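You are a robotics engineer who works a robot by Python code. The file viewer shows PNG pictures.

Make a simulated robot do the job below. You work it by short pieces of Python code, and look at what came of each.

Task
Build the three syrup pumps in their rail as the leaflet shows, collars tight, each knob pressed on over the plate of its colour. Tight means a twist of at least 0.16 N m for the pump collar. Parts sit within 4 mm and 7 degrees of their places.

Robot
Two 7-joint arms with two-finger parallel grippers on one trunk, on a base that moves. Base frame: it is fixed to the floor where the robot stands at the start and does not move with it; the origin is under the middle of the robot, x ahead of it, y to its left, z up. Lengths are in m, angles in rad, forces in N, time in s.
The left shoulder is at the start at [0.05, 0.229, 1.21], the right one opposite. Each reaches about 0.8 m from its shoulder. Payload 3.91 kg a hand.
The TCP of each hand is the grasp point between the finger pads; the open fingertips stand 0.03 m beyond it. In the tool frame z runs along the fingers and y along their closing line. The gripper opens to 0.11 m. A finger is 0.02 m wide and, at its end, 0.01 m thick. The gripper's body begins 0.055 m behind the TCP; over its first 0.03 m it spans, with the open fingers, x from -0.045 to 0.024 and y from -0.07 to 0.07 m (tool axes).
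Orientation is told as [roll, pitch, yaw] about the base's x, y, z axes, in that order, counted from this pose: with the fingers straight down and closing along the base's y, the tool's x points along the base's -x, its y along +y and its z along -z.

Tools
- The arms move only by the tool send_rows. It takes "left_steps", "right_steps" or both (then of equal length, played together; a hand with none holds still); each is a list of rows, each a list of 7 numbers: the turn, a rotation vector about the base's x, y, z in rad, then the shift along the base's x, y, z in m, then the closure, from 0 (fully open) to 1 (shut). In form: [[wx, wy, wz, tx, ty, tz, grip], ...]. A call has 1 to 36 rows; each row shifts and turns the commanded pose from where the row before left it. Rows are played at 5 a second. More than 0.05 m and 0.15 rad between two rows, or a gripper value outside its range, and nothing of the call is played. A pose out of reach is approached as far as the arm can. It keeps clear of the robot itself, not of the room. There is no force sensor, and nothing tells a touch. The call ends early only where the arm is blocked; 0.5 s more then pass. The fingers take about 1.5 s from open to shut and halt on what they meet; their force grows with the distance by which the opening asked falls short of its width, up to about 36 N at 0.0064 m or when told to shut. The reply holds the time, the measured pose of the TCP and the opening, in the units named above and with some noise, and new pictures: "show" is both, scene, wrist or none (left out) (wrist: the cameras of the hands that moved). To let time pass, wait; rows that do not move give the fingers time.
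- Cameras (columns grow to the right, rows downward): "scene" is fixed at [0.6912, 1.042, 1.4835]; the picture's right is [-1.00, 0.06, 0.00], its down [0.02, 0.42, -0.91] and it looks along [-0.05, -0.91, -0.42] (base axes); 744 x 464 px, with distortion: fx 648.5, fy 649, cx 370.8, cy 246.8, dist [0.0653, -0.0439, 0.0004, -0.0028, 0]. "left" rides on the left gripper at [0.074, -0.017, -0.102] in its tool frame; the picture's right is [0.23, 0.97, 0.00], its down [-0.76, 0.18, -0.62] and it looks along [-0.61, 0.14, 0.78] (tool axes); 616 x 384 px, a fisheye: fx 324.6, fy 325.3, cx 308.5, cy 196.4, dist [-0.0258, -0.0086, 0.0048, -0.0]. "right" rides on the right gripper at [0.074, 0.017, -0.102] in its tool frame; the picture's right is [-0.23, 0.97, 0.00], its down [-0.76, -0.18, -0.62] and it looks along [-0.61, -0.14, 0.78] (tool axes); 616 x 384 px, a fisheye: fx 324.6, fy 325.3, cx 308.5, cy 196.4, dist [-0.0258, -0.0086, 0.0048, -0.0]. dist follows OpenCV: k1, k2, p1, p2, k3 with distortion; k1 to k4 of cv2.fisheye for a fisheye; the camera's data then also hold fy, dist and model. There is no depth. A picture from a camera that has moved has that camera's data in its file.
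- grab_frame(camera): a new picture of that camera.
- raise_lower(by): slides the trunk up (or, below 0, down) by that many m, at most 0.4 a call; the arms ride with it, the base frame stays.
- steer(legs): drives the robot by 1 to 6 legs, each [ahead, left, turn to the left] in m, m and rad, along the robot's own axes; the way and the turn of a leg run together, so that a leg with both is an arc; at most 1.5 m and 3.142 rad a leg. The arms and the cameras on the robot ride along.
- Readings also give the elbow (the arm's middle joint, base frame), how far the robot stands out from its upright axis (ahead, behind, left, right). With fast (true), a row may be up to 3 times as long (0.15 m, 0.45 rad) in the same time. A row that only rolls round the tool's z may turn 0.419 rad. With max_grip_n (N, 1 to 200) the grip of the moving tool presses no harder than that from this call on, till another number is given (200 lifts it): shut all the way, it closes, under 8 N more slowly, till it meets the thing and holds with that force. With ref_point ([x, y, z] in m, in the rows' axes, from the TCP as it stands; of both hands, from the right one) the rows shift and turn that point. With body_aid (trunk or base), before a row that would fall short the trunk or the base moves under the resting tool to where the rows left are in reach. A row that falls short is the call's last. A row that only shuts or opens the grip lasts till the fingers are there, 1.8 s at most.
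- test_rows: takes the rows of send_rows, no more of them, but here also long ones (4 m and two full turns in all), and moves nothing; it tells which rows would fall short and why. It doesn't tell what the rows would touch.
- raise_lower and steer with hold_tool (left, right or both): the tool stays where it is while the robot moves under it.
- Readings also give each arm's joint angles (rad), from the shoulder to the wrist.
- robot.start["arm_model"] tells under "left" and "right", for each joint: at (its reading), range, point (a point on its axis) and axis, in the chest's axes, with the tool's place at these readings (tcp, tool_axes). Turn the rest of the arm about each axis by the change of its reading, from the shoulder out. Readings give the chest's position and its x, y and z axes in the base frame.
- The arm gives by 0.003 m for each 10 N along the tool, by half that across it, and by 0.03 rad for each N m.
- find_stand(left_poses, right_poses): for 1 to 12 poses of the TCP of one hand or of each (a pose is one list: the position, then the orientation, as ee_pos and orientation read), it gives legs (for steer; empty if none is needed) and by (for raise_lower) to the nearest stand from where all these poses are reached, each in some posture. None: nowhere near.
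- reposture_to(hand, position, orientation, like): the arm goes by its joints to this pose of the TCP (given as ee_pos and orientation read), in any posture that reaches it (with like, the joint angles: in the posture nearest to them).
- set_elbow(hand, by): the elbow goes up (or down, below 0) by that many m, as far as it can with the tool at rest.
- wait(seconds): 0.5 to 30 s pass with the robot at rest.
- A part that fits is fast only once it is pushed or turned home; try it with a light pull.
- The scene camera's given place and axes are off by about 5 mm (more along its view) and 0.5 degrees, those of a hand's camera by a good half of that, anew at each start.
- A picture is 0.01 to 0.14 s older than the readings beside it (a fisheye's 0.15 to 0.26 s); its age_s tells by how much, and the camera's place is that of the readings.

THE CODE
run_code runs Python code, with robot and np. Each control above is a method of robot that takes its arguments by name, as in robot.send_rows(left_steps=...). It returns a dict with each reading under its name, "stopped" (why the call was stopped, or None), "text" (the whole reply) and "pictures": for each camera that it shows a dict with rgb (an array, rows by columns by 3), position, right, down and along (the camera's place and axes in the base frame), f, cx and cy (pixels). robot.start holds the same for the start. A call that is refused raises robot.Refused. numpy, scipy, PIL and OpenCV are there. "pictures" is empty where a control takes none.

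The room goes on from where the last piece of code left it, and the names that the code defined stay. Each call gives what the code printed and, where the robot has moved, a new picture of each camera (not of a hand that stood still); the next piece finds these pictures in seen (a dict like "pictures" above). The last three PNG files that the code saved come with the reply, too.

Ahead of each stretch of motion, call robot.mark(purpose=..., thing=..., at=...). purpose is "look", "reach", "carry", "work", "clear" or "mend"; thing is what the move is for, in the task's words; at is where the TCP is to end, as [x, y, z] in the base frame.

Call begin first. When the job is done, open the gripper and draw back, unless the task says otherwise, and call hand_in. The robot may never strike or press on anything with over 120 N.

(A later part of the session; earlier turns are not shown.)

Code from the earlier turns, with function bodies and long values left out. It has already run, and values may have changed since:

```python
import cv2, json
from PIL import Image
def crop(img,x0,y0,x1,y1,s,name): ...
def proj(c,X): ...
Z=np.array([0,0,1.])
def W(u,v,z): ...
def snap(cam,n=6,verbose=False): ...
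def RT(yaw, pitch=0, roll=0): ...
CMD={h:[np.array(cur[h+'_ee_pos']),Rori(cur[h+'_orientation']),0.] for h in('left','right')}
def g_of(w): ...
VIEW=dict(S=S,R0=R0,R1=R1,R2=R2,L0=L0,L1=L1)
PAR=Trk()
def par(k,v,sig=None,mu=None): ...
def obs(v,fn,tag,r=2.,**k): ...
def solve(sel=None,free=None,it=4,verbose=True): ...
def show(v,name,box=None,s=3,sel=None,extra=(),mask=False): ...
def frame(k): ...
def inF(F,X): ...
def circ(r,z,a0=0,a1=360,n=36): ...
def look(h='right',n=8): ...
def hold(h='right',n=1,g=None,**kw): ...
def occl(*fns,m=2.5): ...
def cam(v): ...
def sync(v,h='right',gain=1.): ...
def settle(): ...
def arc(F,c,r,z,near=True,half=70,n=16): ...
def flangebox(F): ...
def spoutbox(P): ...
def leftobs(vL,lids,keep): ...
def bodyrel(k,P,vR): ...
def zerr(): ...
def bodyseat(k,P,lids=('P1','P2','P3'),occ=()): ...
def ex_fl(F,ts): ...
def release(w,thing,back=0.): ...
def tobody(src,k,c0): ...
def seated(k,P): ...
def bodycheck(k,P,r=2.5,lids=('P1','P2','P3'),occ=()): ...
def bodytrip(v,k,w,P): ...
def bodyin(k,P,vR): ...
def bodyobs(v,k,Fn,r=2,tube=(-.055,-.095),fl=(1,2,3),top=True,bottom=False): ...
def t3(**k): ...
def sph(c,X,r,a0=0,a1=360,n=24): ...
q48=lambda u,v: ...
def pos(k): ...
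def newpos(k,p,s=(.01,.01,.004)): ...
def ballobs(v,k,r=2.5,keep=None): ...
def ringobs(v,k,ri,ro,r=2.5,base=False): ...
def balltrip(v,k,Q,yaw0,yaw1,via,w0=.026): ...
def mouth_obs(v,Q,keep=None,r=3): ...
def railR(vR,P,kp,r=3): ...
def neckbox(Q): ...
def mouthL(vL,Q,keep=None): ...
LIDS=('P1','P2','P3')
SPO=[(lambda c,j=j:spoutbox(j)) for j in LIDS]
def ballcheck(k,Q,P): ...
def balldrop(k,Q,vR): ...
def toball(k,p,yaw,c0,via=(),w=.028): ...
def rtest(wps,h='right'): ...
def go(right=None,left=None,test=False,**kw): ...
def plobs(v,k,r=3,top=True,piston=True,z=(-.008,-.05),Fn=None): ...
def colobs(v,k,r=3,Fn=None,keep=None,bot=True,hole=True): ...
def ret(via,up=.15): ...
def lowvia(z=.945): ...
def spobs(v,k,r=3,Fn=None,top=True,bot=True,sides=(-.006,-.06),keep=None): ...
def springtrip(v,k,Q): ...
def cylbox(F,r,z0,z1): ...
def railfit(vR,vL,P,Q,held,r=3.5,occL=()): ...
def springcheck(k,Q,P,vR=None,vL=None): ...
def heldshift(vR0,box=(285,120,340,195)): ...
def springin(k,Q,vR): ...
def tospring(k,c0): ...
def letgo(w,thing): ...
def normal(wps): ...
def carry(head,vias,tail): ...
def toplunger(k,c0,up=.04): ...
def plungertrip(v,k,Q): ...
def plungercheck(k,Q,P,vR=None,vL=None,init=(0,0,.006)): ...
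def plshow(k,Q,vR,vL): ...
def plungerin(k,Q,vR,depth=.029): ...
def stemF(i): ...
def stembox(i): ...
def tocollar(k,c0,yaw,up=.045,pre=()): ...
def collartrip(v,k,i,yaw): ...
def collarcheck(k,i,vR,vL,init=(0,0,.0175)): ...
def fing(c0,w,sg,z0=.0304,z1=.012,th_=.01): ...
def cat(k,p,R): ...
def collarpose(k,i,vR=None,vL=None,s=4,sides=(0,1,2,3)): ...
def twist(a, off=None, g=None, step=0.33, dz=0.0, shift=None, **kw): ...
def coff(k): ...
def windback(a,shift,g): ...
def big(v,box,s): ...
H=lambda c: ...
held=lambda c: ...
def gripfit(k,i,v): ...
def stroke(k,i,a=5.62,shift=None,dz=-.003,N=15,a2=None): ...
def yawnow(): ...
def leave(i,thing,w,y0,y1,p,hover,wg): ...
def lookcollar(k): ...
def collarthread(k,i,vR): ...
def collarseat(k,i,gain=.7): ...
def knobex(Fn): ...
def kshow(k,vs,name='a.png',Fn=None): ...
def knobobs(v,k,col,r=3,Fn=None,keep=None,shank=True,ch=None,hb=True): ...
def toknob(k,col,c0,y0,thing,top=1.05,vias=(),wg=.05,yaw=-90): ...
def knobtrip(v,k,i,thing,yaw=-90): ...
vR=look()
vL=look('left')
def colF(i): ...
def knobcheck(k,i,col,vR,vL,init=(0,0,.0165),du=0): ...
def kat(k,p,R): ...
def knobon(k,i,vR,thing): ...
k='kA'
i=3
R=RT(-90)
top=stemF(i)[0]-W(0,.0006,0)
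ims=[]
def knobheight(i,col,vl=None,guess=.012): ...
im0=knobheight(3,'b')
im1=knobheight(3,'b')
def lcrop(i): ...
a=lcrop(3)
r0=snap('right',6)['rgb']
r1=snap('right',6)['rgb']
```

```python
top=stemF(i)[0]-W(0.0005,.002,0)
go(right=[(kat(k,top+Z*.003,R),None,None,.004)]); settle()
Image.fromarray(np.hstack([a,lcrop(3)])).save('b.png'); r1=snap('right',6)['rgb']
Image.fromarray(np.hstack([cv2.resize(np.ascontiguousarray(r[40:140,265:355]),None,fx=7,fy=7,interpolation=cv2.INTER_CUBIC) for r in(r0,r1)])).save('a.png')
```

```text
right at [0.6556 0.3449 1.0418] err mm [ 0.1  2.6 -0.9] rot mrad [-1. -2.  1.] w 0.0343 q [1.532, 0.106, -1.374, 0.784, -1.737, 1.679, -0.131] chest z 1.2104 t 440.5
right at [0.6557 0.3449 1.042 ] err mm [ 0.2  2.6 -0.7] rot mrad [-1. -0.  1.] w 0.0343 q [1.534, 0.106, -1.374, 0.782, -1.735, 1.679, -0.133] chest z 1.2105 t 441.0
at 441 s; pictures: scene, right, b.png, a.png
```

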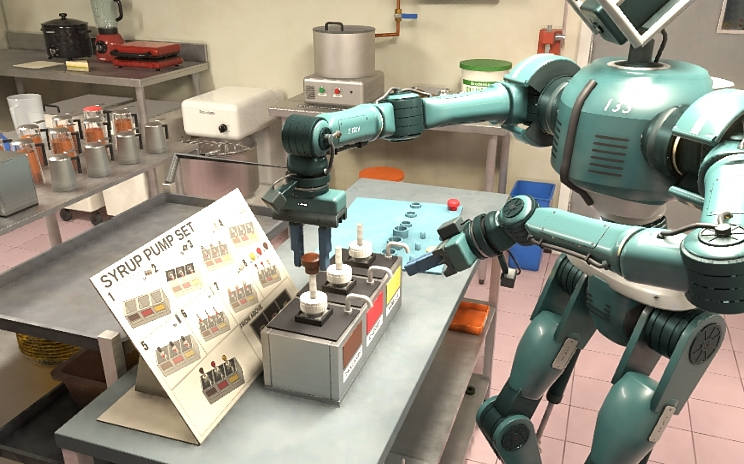

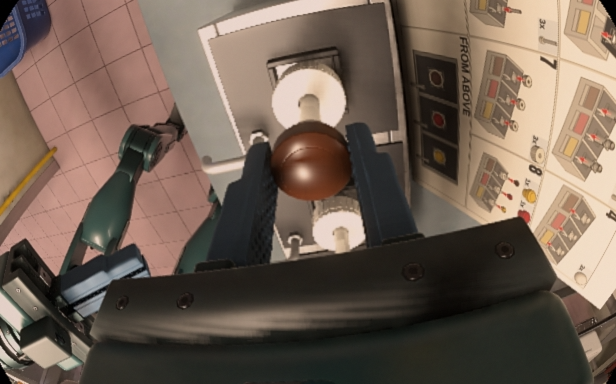

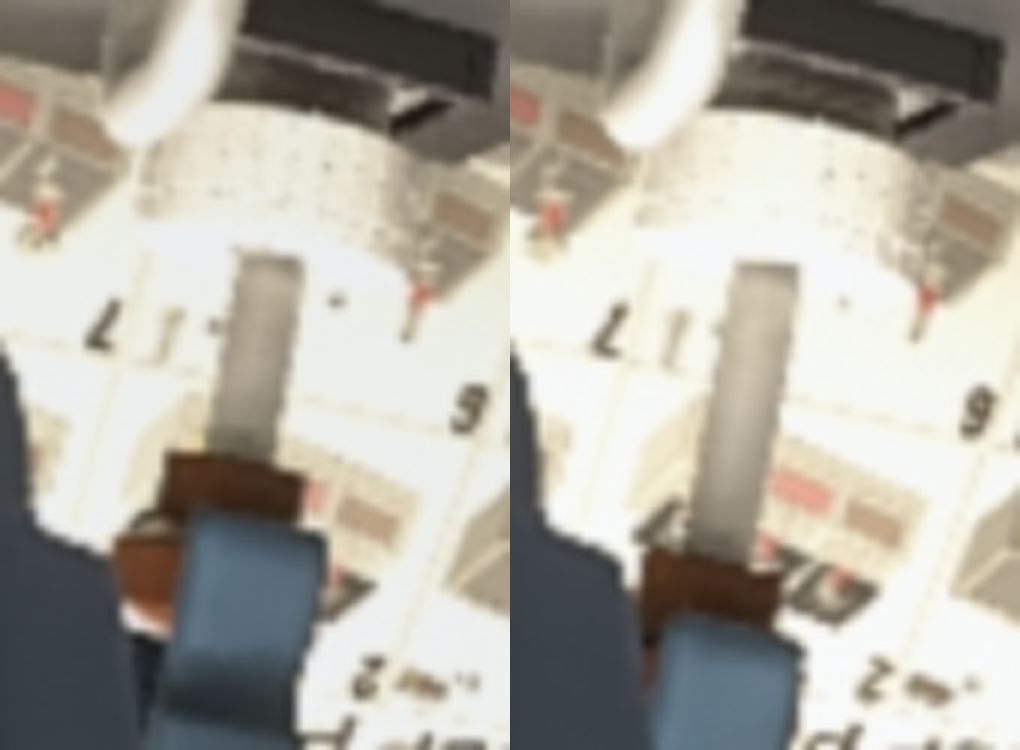

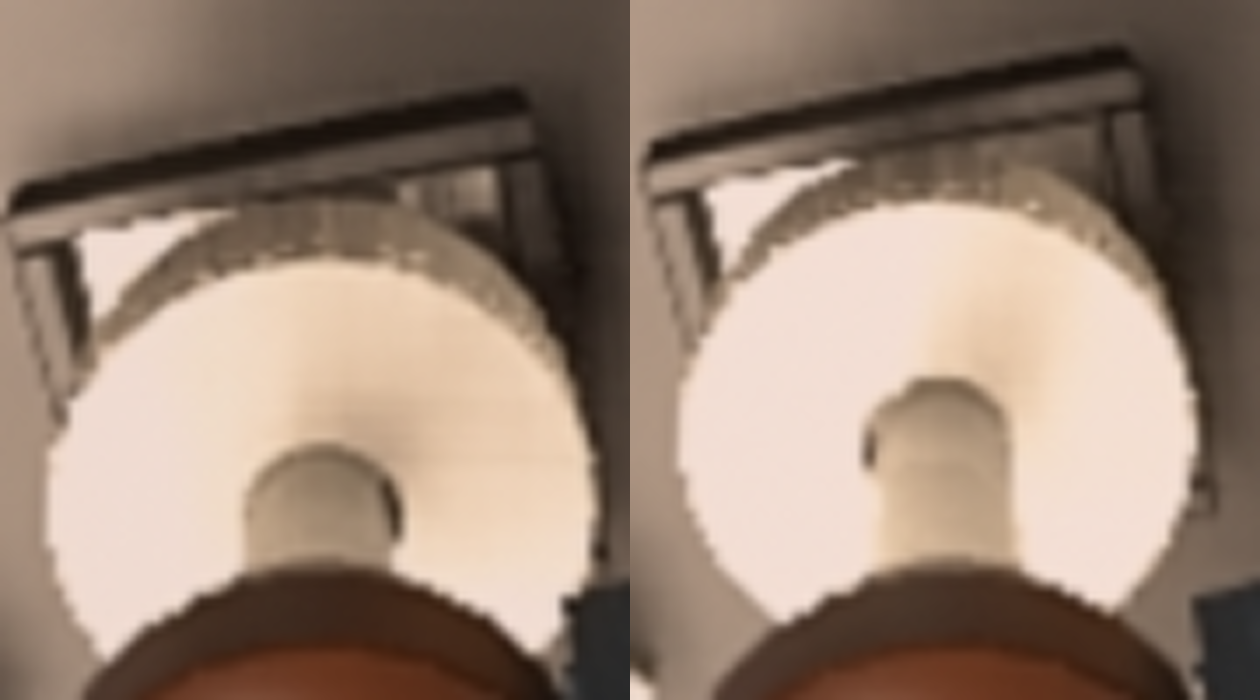

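```python
robot.mark(purpose='work',thing='brown knob',at=list(kat(k,top-Z*.014,R)))
go(right=[(kat(k,top-Z*.0148,R),None,None,.005)])
c0=release(.05,'brown knob')
vR,k2=toknob('kr','r',c0,-90,'red knob',top=1.06,vias=[(W(.657,.04,1.055),None,None,.045,.04),(W(.65,-.13,1.0),None,None,.045,.05)])
im=knobheight(3,'b'); Image.fromarray(im).save('b.png')
```

```text
right at [0.6558 0.3439 1.0266] err mm [0.3 1.6 1.7] rot mrad [3. 0. 0.] w 0.0343 q [1.508, 0.108, -1.382, 0.782, -1.744, 1.653, -0.133] chest z 1.2106 t 442.2
right at [0.6564 0.3448 1.0243] err mm [ 0.9  2.5 -0.6] rot mrad [ 3. -2.  0.] w 0.0504 q [1.506, 0.11, -1.384, 0.785, -1.745, 1.649, -0.131] chest z 1.2105 t 443.0
right at [ 0.6105 -0.5371  0.8719] err mm [ 1.7  2.7 -1.7] rot mrad [ 3. -2.  0.] w 0.0504 q [1.407, 2.395, -2.08, 1.499, -1.372, 0.967, -1.785] chest z 1.2044 t 448.6
right at [ 0.6105 -0.537   0.8722] err mm [ 1.6  2.8 -1.4] rot mrad [ 3. -2.  0.] w 0.0504 q [1.407, 2.396, -2.079, 1.501, -1.372, 0.967, -1.784] chest z 1.2043 t 449.1
R153:44/0.09 
d_R153_0=-0.0(0.8)  d_R153_1=-0.0(0.8)  d_R153_2=0.7(0.5)  d_R153_3=-0.0(1.2)  d_R153_4=0.0(1.2)  d_R153_5=-0.0(1.2)  krn_u=609.2(0.8)  krn_v=-539.6(0.8)  krn_z=821.3(0.4)  krn_a=-0.0(0.0)
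R153:44/0.09 
d_R153_0=-0.0(0.8)  d_R153_1=-0.0(0.8)  d_R153_2=0.7(0.5)  d_R153_3=-0.0(1.2)  d_R153_4=0.0(1.2)  d_R153_5=-0.0(1.2)  krn_u=609.2(0.8)  krn_v=-539.6(0.8)  krn_z=821.3(0.4)  krn_a=0.0(0.0)
knob depth on stem 13.18
at 449 s; pictures: scene, right, a.png, b.png
```

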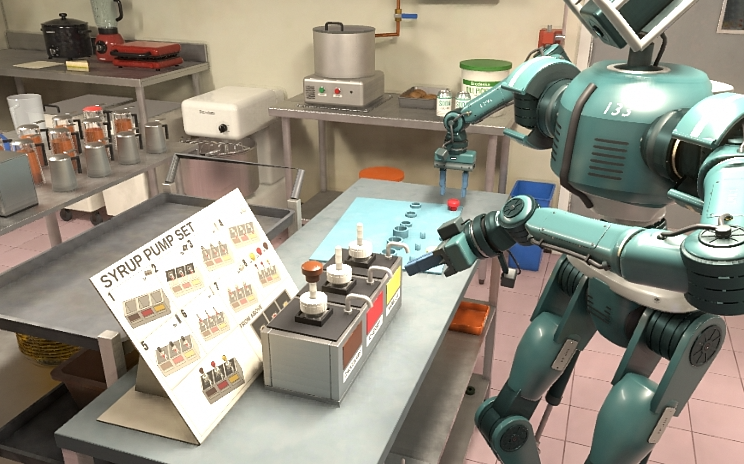

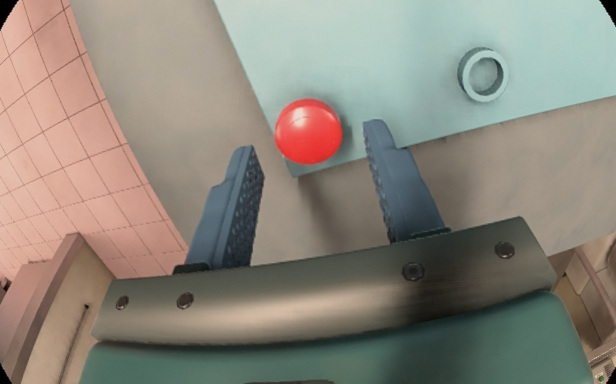

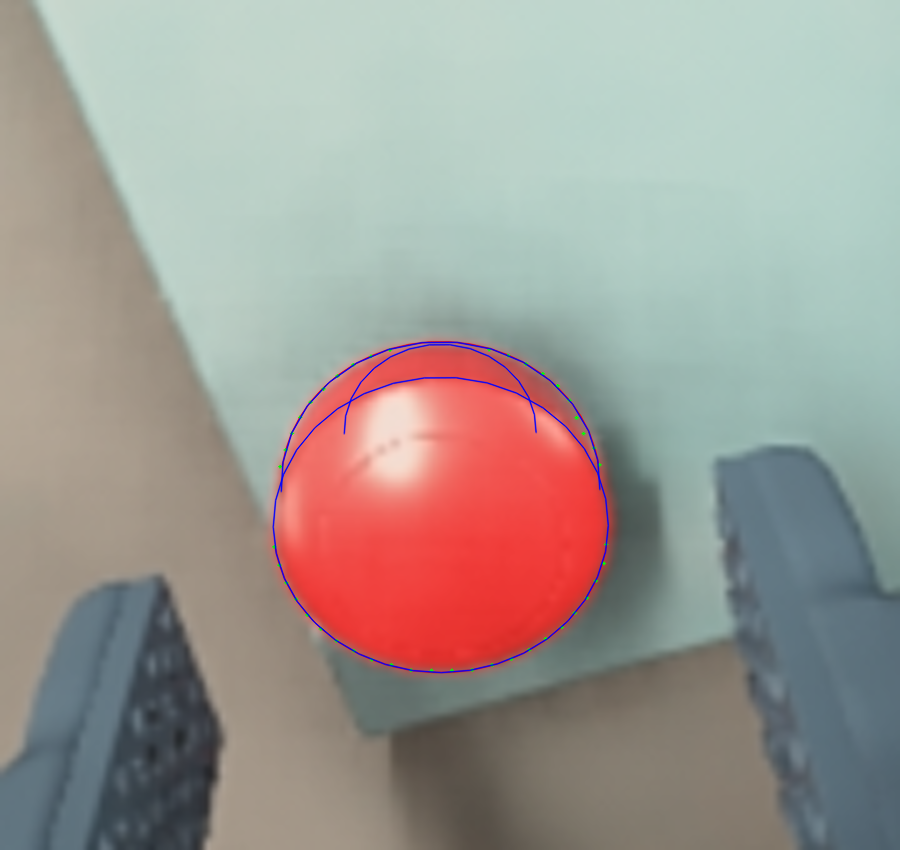

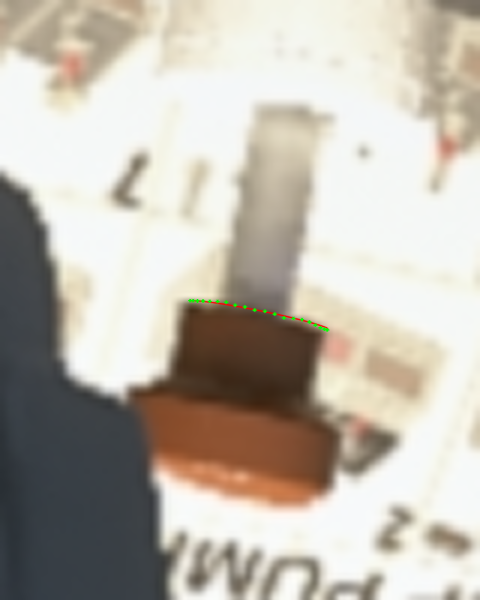

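```python
knobtrip(vR,k2,2,'red knob')
vR=look(); vL=look('left'); PAR['Q2_v']-=.001; PAR['St2_v']-=.001; knobcheck('kB',2,'r',vR,vL)
```

```text
right at [ 0.6076 -0.5385  0.8372] err mm [-1.6  1.1 -0.6] rot mrad [-3.  0. -2.] w 0.0459 q [1.478, 2.356, -2.197, 1.445, -1.388, 0.894, -1.789] chest z 1.2043 t 451.0
right at [ 0.6077 -0.5384  0.8373] err mm [-1.5  1.2 -0.5] rot mrad [-3.  0. -2.] w 0.0341 q [1.478, 2.356, -2.197, 1.445, -1.388, 0.894, -1.789] chest z 1.2043 t 451.6
path 0
right at [0.655  0.2292 1.0511] err mm [-1.2 -0.4 -0.8] rot mrad [-3. -2. -2.] w 0.0341 q [1.464, 0.536, -1.306, 1.45, -1.693, 1.773, 0.096] chest z 1.2093 t 456.7
right at [0.6549 0.2291 1.0512] err mm [-1.2 -0.5 -0.7] rot mrad [-3.  0. -2.] w 0.0341 q [1.464, 0.536, -1.304, 1.45, -1.691, 1.773, 0.096] chest z 1.2093 t 457.2
L156:282/0.22 R155:177/0.21 
P2_u=656.2(0.1)  P2_v=228.0(0.1)  P2_a=-23.7(2.5)  Q2_u=656.2(0.2)  Q2_v=229.5(0.3)  St2_u=656.6(0.2)  St2_v=229.0(0.2)  St2_z=998.7(0.5)  St2_fu=-0.1(0.3)  St2_fv=-0.1(0.4)  d_R155_0=-0.5(0.2)  d_R155_1=-0.5(0.3)  d_R155_2=1.6(0.2)  d_R155_3=-0.4(1.1)  d_R155_4=0.3(1.2)  d_R155_5=0.4(1.1)  d_L156_0=-0.6(0.2)  d_L156_1=0.4(0.2)  d_L156_2=-0.0(0.2)  d_L156_3=0.5(0.7)  d_L156_4=-0.8(1.0)  d_L156_5=-0.1(0.9)  Ct2=6.1(0.7)  kB_x=-0.8(0.1)  kB_y=-0.2(0.1)  kB_z=17.1(0.2)  kB_a=5.2(7.4)  kB_b=-13.6(10.6)  kB_c=0.0(0.0)
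knob bottom rel stem top [-1.8407 -1.7571 11.4008] axis [0.0049 0.0177 0.9998] stem axis [ 0.005  -0.0054  1.    ]
at 457 s; pictures: scene, right, a.png, b.png
```

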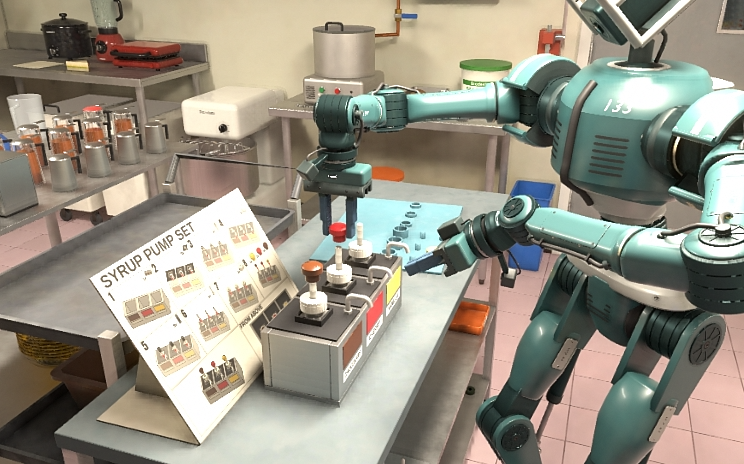

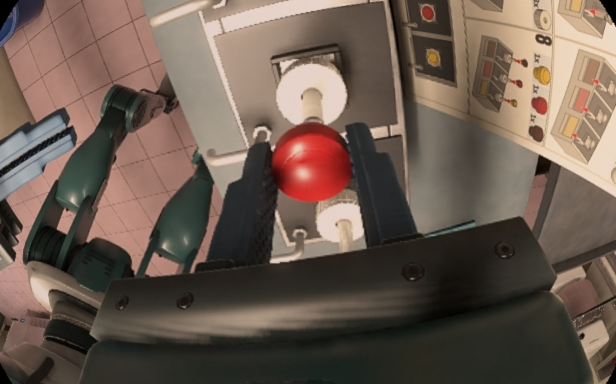

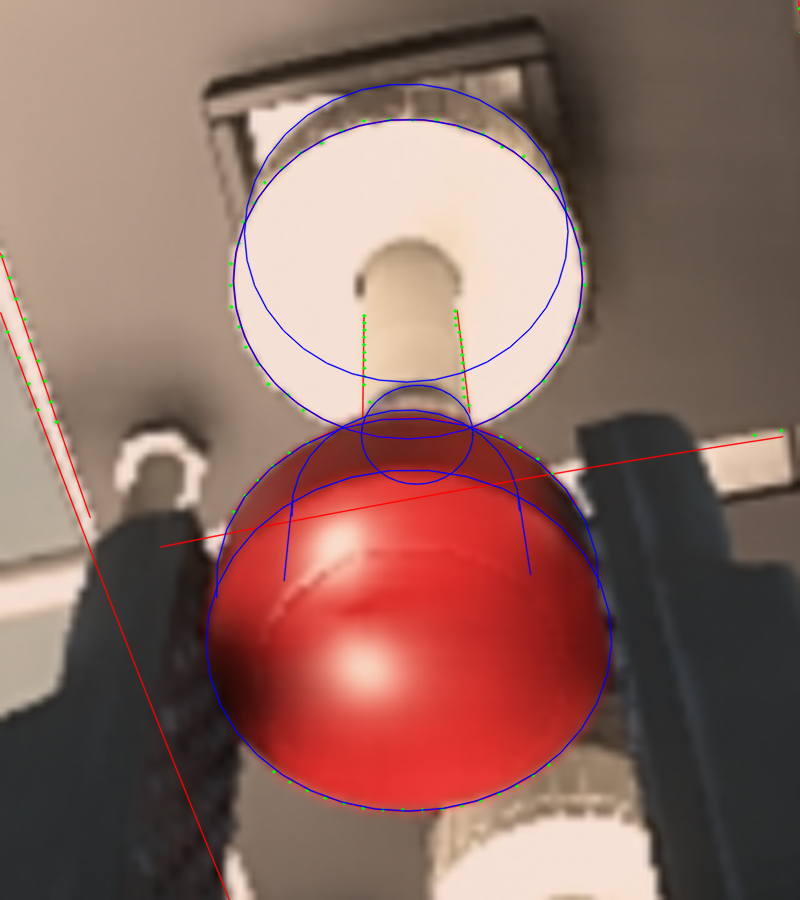

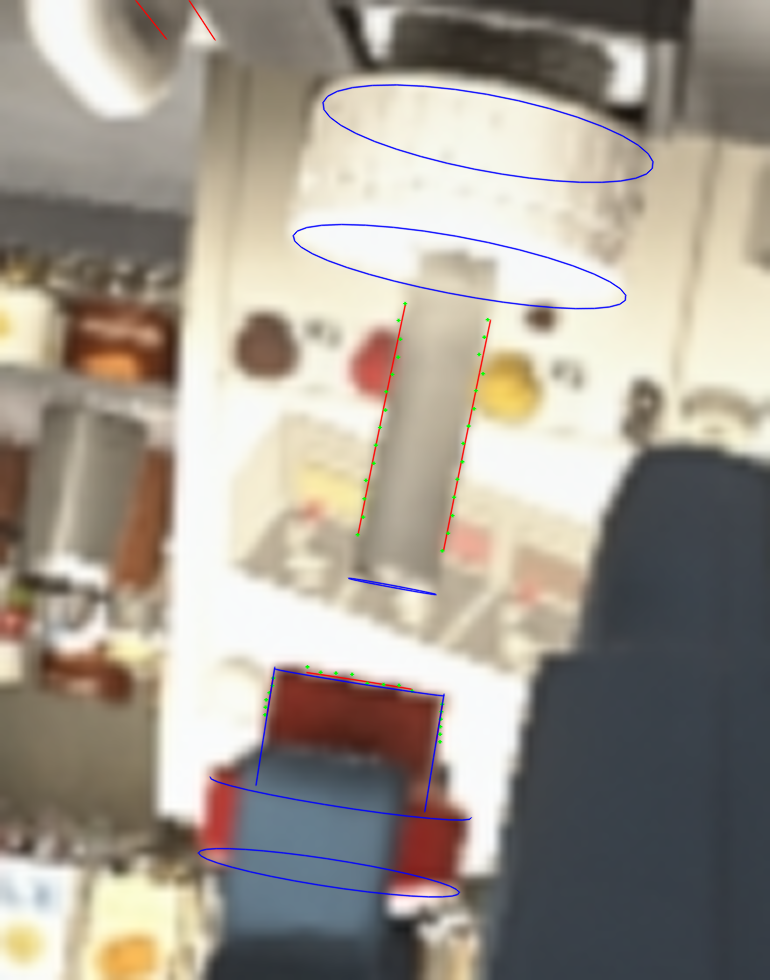

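```python
def knobpress(k,i,col,vR,thing,gain=.55):
    sync(vR,gain=gain); R=RT(-90); top=stemF(i)[0]
    robot.mark(purpose='carry',thing=thing,at=list(kat(k,top-Z*.009,R)))
    go(right=[(kat(k,top+Z*.005,R),R,None,.003),(kat(k,top-Z*.008,R),None,None,.003)])
    sh=heldshift(vR,(280,125,345,205)); print(sh); assert zerr()<.0025 and max(map(abs,sh[0]))<=1
    robot.mark(purpose='work',thing=thing,at=list(kat(k,top-Z*.0135,R)))
    go(right=[(kat(k,top-Z*.026,R),None,None,.004)]); print(heldshift(vR,(280,125,345,205)))
    Image.fromarray(knobheight(i,col)).save('b.png'); return top
top=knobpress('kB',2,'r',vR,'red knob')
```

```text
right at [0.6562 0.2311 1.0326] err mm [-0.6  1.  -0.9] rot mrad [-3.  0. -2.] w 0.0341 q [1.435, 0.534, -1.319, 1.44, -1.714, 1.738, 0.087] chest z 1.2093 t 459.1
((0, 1), 0.81)
right at [0.6558 0.2317 1.0272] err mm [-1.1  1.6 11.7] rot mrad [ 0. -8.  0.] w 0.0341 q [1.422, 0.534, -1.325, 1.44, -1.726, 1.724, 0.086] chest z 1.2093 t 460.5
((0, 0), 0.73)
knob depth on stem 14.34
at 461 s; pictures: scene, right, b.png
```

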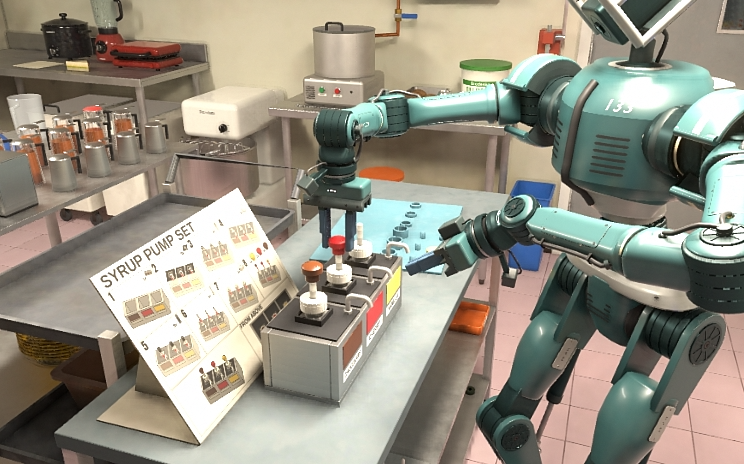

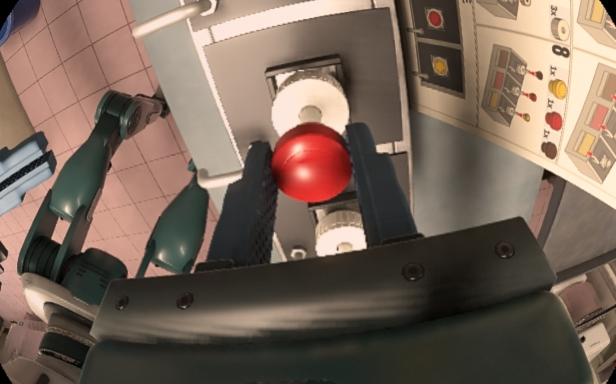

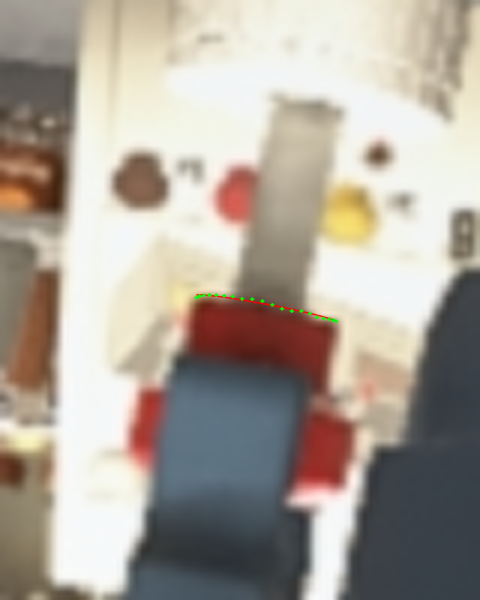

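```python
robot.mark(purpose='clear',thing='red knob',at=list(CMD['right'][0]+Z*.045))
go(right=[(kat('kB',top-Z*.015,R),None,None,.006)])
c0=release(.05,'red knob')
vR,k2=toknob('ky','y',c0,-90,'yellow knob',top=1.062,vias=[(W(.65,.05,1.056),None,None,.045,.04)])
im=knobheight(2,'r'); Image.fromarray(im).save('b.png')
```

```text
right at [0.6561 0.2322 1.0273] err mm [-0.7  2.   0.8] rot mrad [-3. -4. -0.] w 0.0341 q [1.426, 0.534, -1.325, 1.44, -1.723, 1.728, 0.087] chest z 1.2082 t 461.1
right at [0.6562 0.2313 1.0261] err mm [-0.6  1.2 -0.4] rot mrad [-3. -5. -0.] w 0.0504 q [1.422, 0.534, -1.326, 1.442, -1.724, 1.724, 0.087] chest z 1.2084 t 461.7
right at [ 0.5779 -0.1905  0.872 ] err mm [-1.1  2.5 -1.2] rot mrad [-4.  2.  1.] w 0.0504 q [0.93, 1.894, -1.751, 2.396, -2.082, 0.913, -0.129] chest z 1.2111 t 465.3
right at [ 0.5779 -0.1903  0.8724] err mm [-1.1  2.7 -0.8] rot mrad [-4. -0.  1.] w 0.0504 q [0.93, 1.894, -1.749, 2.398, -2.082, 0.915, -0.129] chest z 1.2111 t 465.8
R158:44/0.10 
d_R158_0=-0.0(0.8)  d_R158_1=-0.0(0.8)  d_R158_2=0.1(0.5)  d_R158_3=-0.0(1.2)  d_R158_4=0.0(1.2)  d_R158_5=-0.0(1.2)  kyn_u=580.1(0.8)  kyn_v=-191.3(0.8)  kyn_z=821.2(0.4)  kyn_a=-0.0(0.0)
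R158:44/0.10 
d_R158_0=-0.0(0.8)  d_R158_1=-0.0(0.8)  d_R158_2=0.1(0.5)  d_R158_3=-0.0(1.2)  d_R158_4=0.0(1.2)  d_R158_5=-0.0(1.2)  kyn_u=580.1(0.8)  kyn_v=-191.3(0.8)  kyn_z=821.2(0.4)  kyn_a=-0.0(0.0)
knob depth on stem 13.83
at 466 s; pictures: scene, right, a.png, b.png
```

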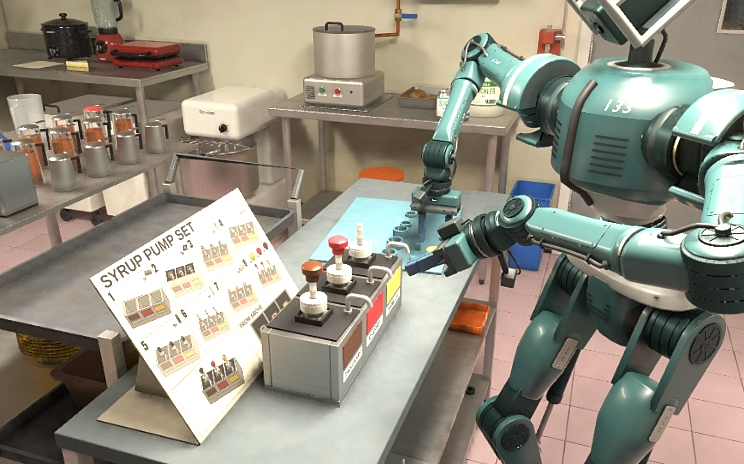

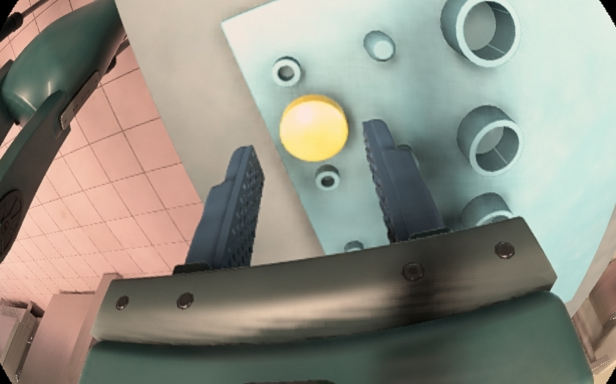

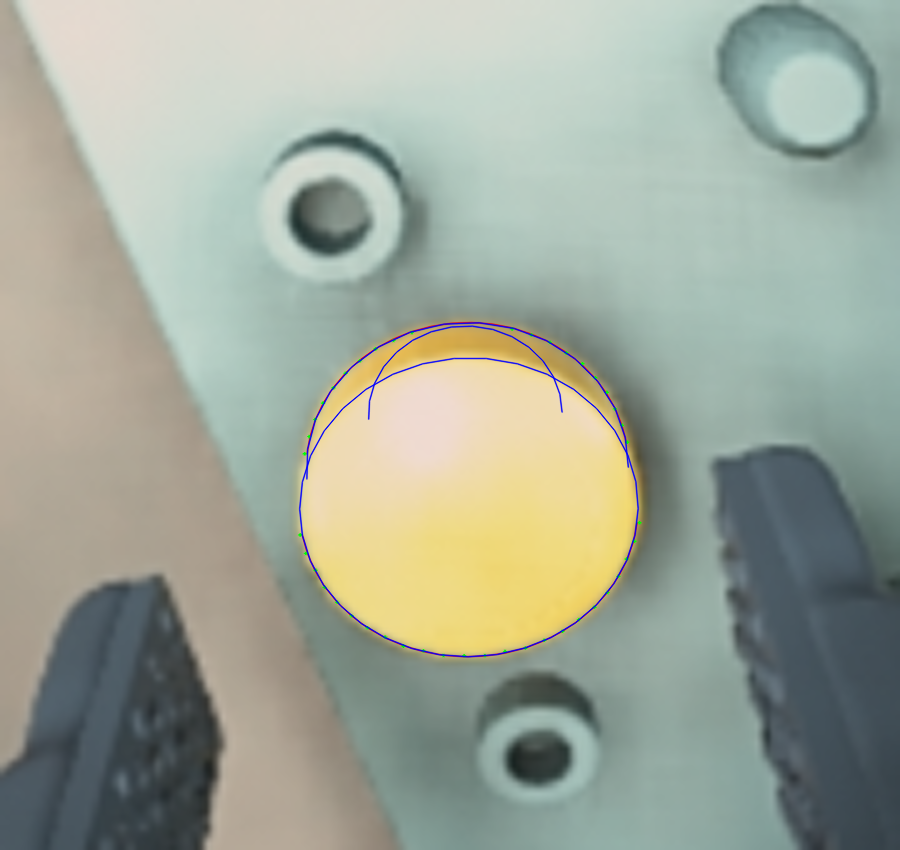

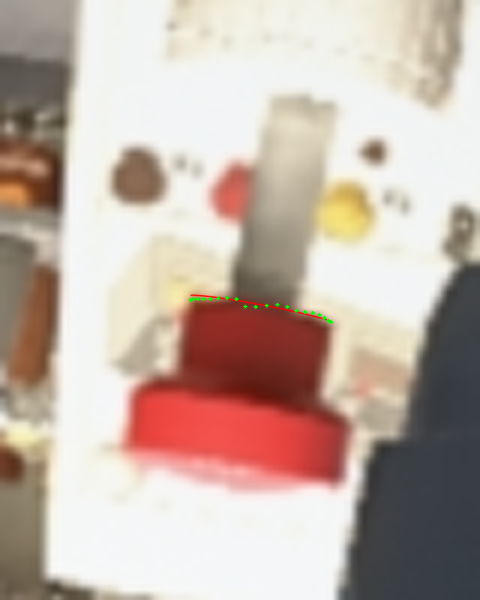

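```python
knobtrip(vR,k2,1,'yellow knob')
vR=look(); vL=look('left'); knobcheck('kC',1,'y',vR,vL)
```

```text
right at [ 0.5786 -0.1908  0.8375] err mm [-1.5  0.4 -0.2] rot mrad [-3. -1. -5.] w 0.0467 q [0.897, 1.794, -1.817, 2.314, -2.182, 0.841, -0.045] chest z 1.2111 t 467.2
right at [ 0.5786 -0.1909  0.8375] err mm [-1.5  0.4 -0.2] rot mrad [-3. -1. -5.] w 0.0342 q [0.895, 1.794, -1.817, 2.314, -2.182, 0.841, -0.045] chest z 1.2111 t 468.0
path 0
right at [0.6592 0.1131 1.0495] err mm [ 0.3 -0.3 -2.1] rot mrad [ 0.  1. -8.] w 0.0342 q [1.417, 0.913, -1.265, 1.848, -1.611, 1.775, 0.131] chest z 1.2055 t 471.5
right at [0.6592 0.1129 1.0494] err mm [ 0.2 -0.5 -2.2] rot mrad [-1.  0. -7.] w 0.0342 q [1.417, 0.913, -1.265, 1.848, -1.611, 1.775, 0.131] chest z 1.2054 t 472.0
L161:280/0.22 R160:170/0.23 
P1_u=657.9(0.1)  P1_v=112.5(0.3)  P1_a=1.1(3.1)  Q1_u=657.8(0.2)  Q1_v=112.7(0.3)  St1_u=658.9(0.2)  St1_v=112.0(0.3)  St1_z=998.3(0.5)  St1_fu=-0.0(0.4)  St1_fv=-0.0(0.4)  d_R160_0=-0.0(0.2)  d_R160_1=-0.3(0.3)  d_R160_2=2.2(0.2)  d_R160_3=-0.5(1.1)  d_R160_4=0.4(1.1)  d_R160_5=0.3(1.1)  d_L161_0=-0.6(0.2)  d_L161_1=0.3(0.2)  d_L161_2=0.9(0.2)  d_L161_3=-0.4(0.7)  d_L161_4=-0.9(0.9)  d_L161_5=0.2(0.8)  Ct1=6.3(0.7)  kC_x=-1.6(0.2)  kC_y=-0.0(0.1)  kC_z=17.9(0.2)  kC_a=4.3(7.5)  kC_b=-5.1(11.5)  kC_c=0.0(0.0)
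knob bottom rel stem top [ 0.1542 -1.8296  9.6121] axis [0.0064 0.007  1.    ] stem axis [ 0.0159 -0.0084  0.9998]
at 472 s; pictures: scene, right, a.png, b.png
```

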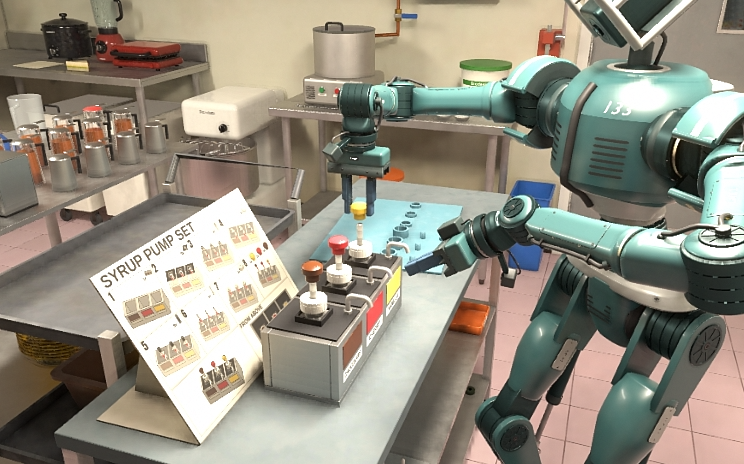

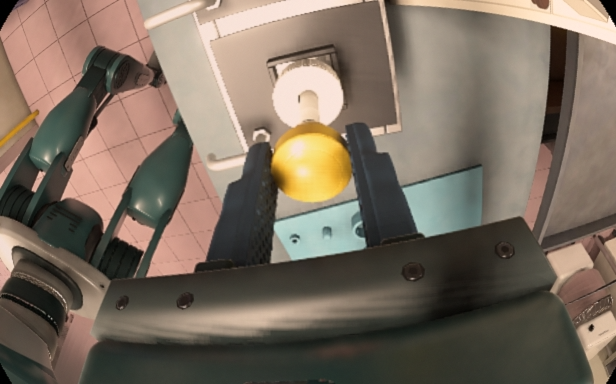

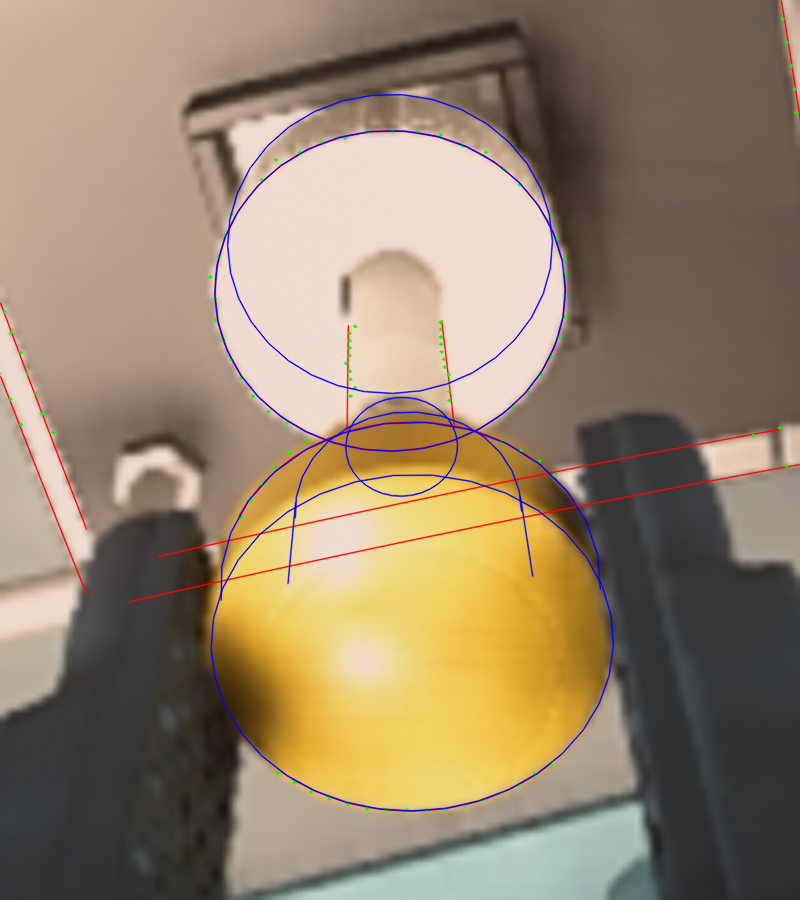

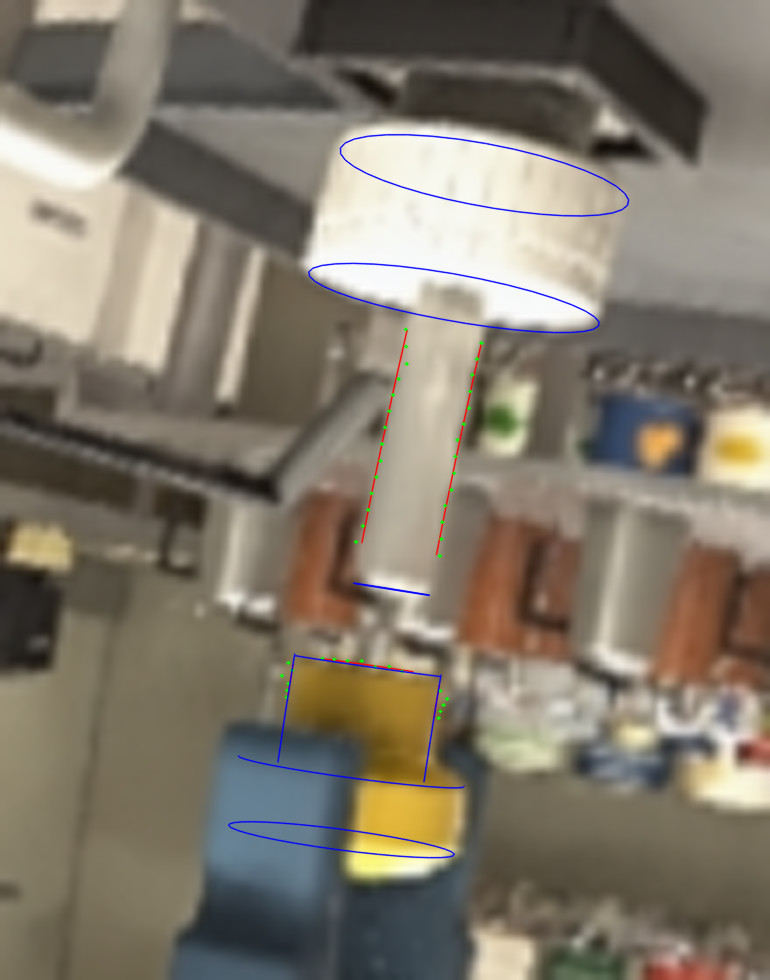

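```python
top=knobpress('kC',1,'y',vR,'yellow knob')
```

```text
right at [0.6585 0.1129 1.0337] err mm [-0.5 -0.9 -0.3] rot mrad [-1.  0. -7.] w 0.0342 q [1.386, 0.915, -1.279, 1.852, -1.639, 1.744, 0.127] chest z 1.2054 t 473.7
((1, 1), 0.91)
right at [0.6576 0.1144 1.0276] err mm [-1.5  0.6 11.6] rot mrad [ 0. -5.  1.] w 0.0342 q [1.372, 0.911, -1.285, 1.85, -1.656, 1.728, 0.12] chest z 1.2056 t 475.0
((1, 1), 0.85)
knob depth on stem 13.15
at 475 s; pictures: scene, right, b.png
```

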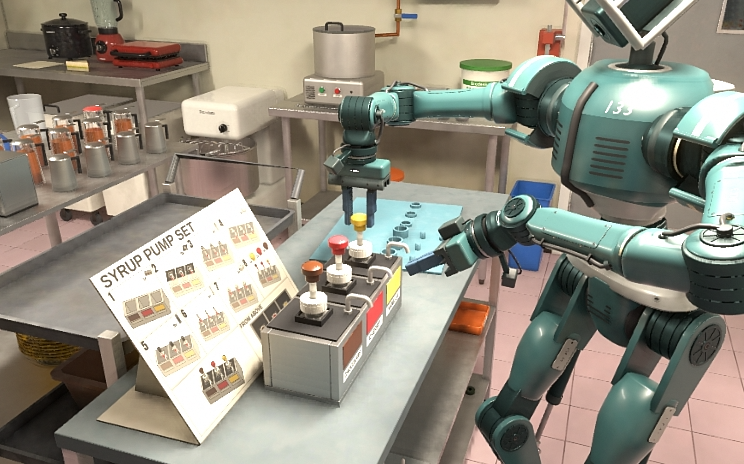

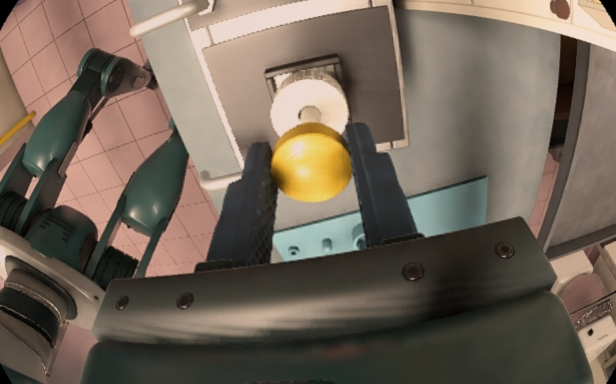

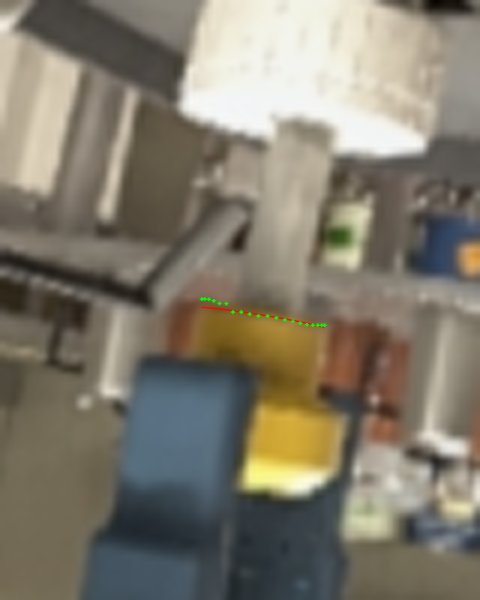

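```python
end=W(.56,-.06,1.11)
robot.mark(purpose='clear',thing='yellow knob',at=list(end))
go(right=[(kat('kC',top-Z*.0145,R),None,None,.006)])
hold(g=g_of(.052)); c0=CMD['right'][0].copy()
go(right=[(c0+Z*.025,None,None,.015,.005),(c0+Z*.06,None,g_of(.07),.03,.025),(end,None,0.,.04)]); settle()
vL=look('left'); ims=[knobheight(i,c_,vL) for i,c_ in((1,'y'),(2,'r'),(3,'b'))]
print([round((PAR[f'St{i}_z']-PAR[f'Kd{i}']-PAR[f'Q{i}_z'])*1e3,1) for i in(1,2,3)])
ex=[]
for i in(1,2,3):
    F=frame(f'Q{i}'); ex+=[inF(F,circ(.023,.005)),inF(F,circ(.023,-.0145)),inF(F,circ(.0115,.0385)),inF(F,circ(.018,.0645))]
show(vL,'b.png',(110,10,440,210),4,extra=ex,sel=lambda o:False)
sc=look('scene'); crop(VIEW[sc]['rgb'],240,190,440,410,5,'a.png'); vR=look(); Image.fromarray(VIEW[vR]['rgb']).resize((1232,768),Image.BICUBIC).save('c.png')
```

```text
right at [0.6578 0.1143 1.0277] err mm [-1.2  0.5  0.2] rot mrad [ 0. -1.  2.] w 0.0342 q [1.374, 0.913, -1.283, 1.854, -1.651, 1.731, 0.122] chest z 1.2055 t 475.6
right at [0.6579 0.1142 1.0277] err mm [-1.2  0.4  0.2] rot mrad [ 0. -1.  2.] w 0.0522 q [1.374, 0.913, -1.283, 1.854, -1.651, 1.73, 0.122] chest z 1.2059 t 476.4
right at [ 0.5574 -0.0604  1.1074] err mm [-2.6 -0.4 -2.6] rot mrad [-3. -1. -6.] w 0.1101 q [1.517, 1.482, -1.094, 2.496, -1.227, 1.826, 0.269] chest z 1.2097 t 478.7
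right at [ 0.5576 -0.0604  1.1074] err mm [-2.4 -0.4 -2.6] rot mrad [-4.  0. -6.] w 0.1101 q [1.517, 1.48, -1.094, 2.494, -1.227, 1.827, 0.269] chest z 1.2097 t 479.2
knob depth on stem 12.94
knob depth on stem 13.83
knob depth on stem 13.13
[np.float64(39.0), np.float64(38.5), np.float64(38.8)]
at 479 s; pictures: scene, right, b.png, a.png, c.png
```

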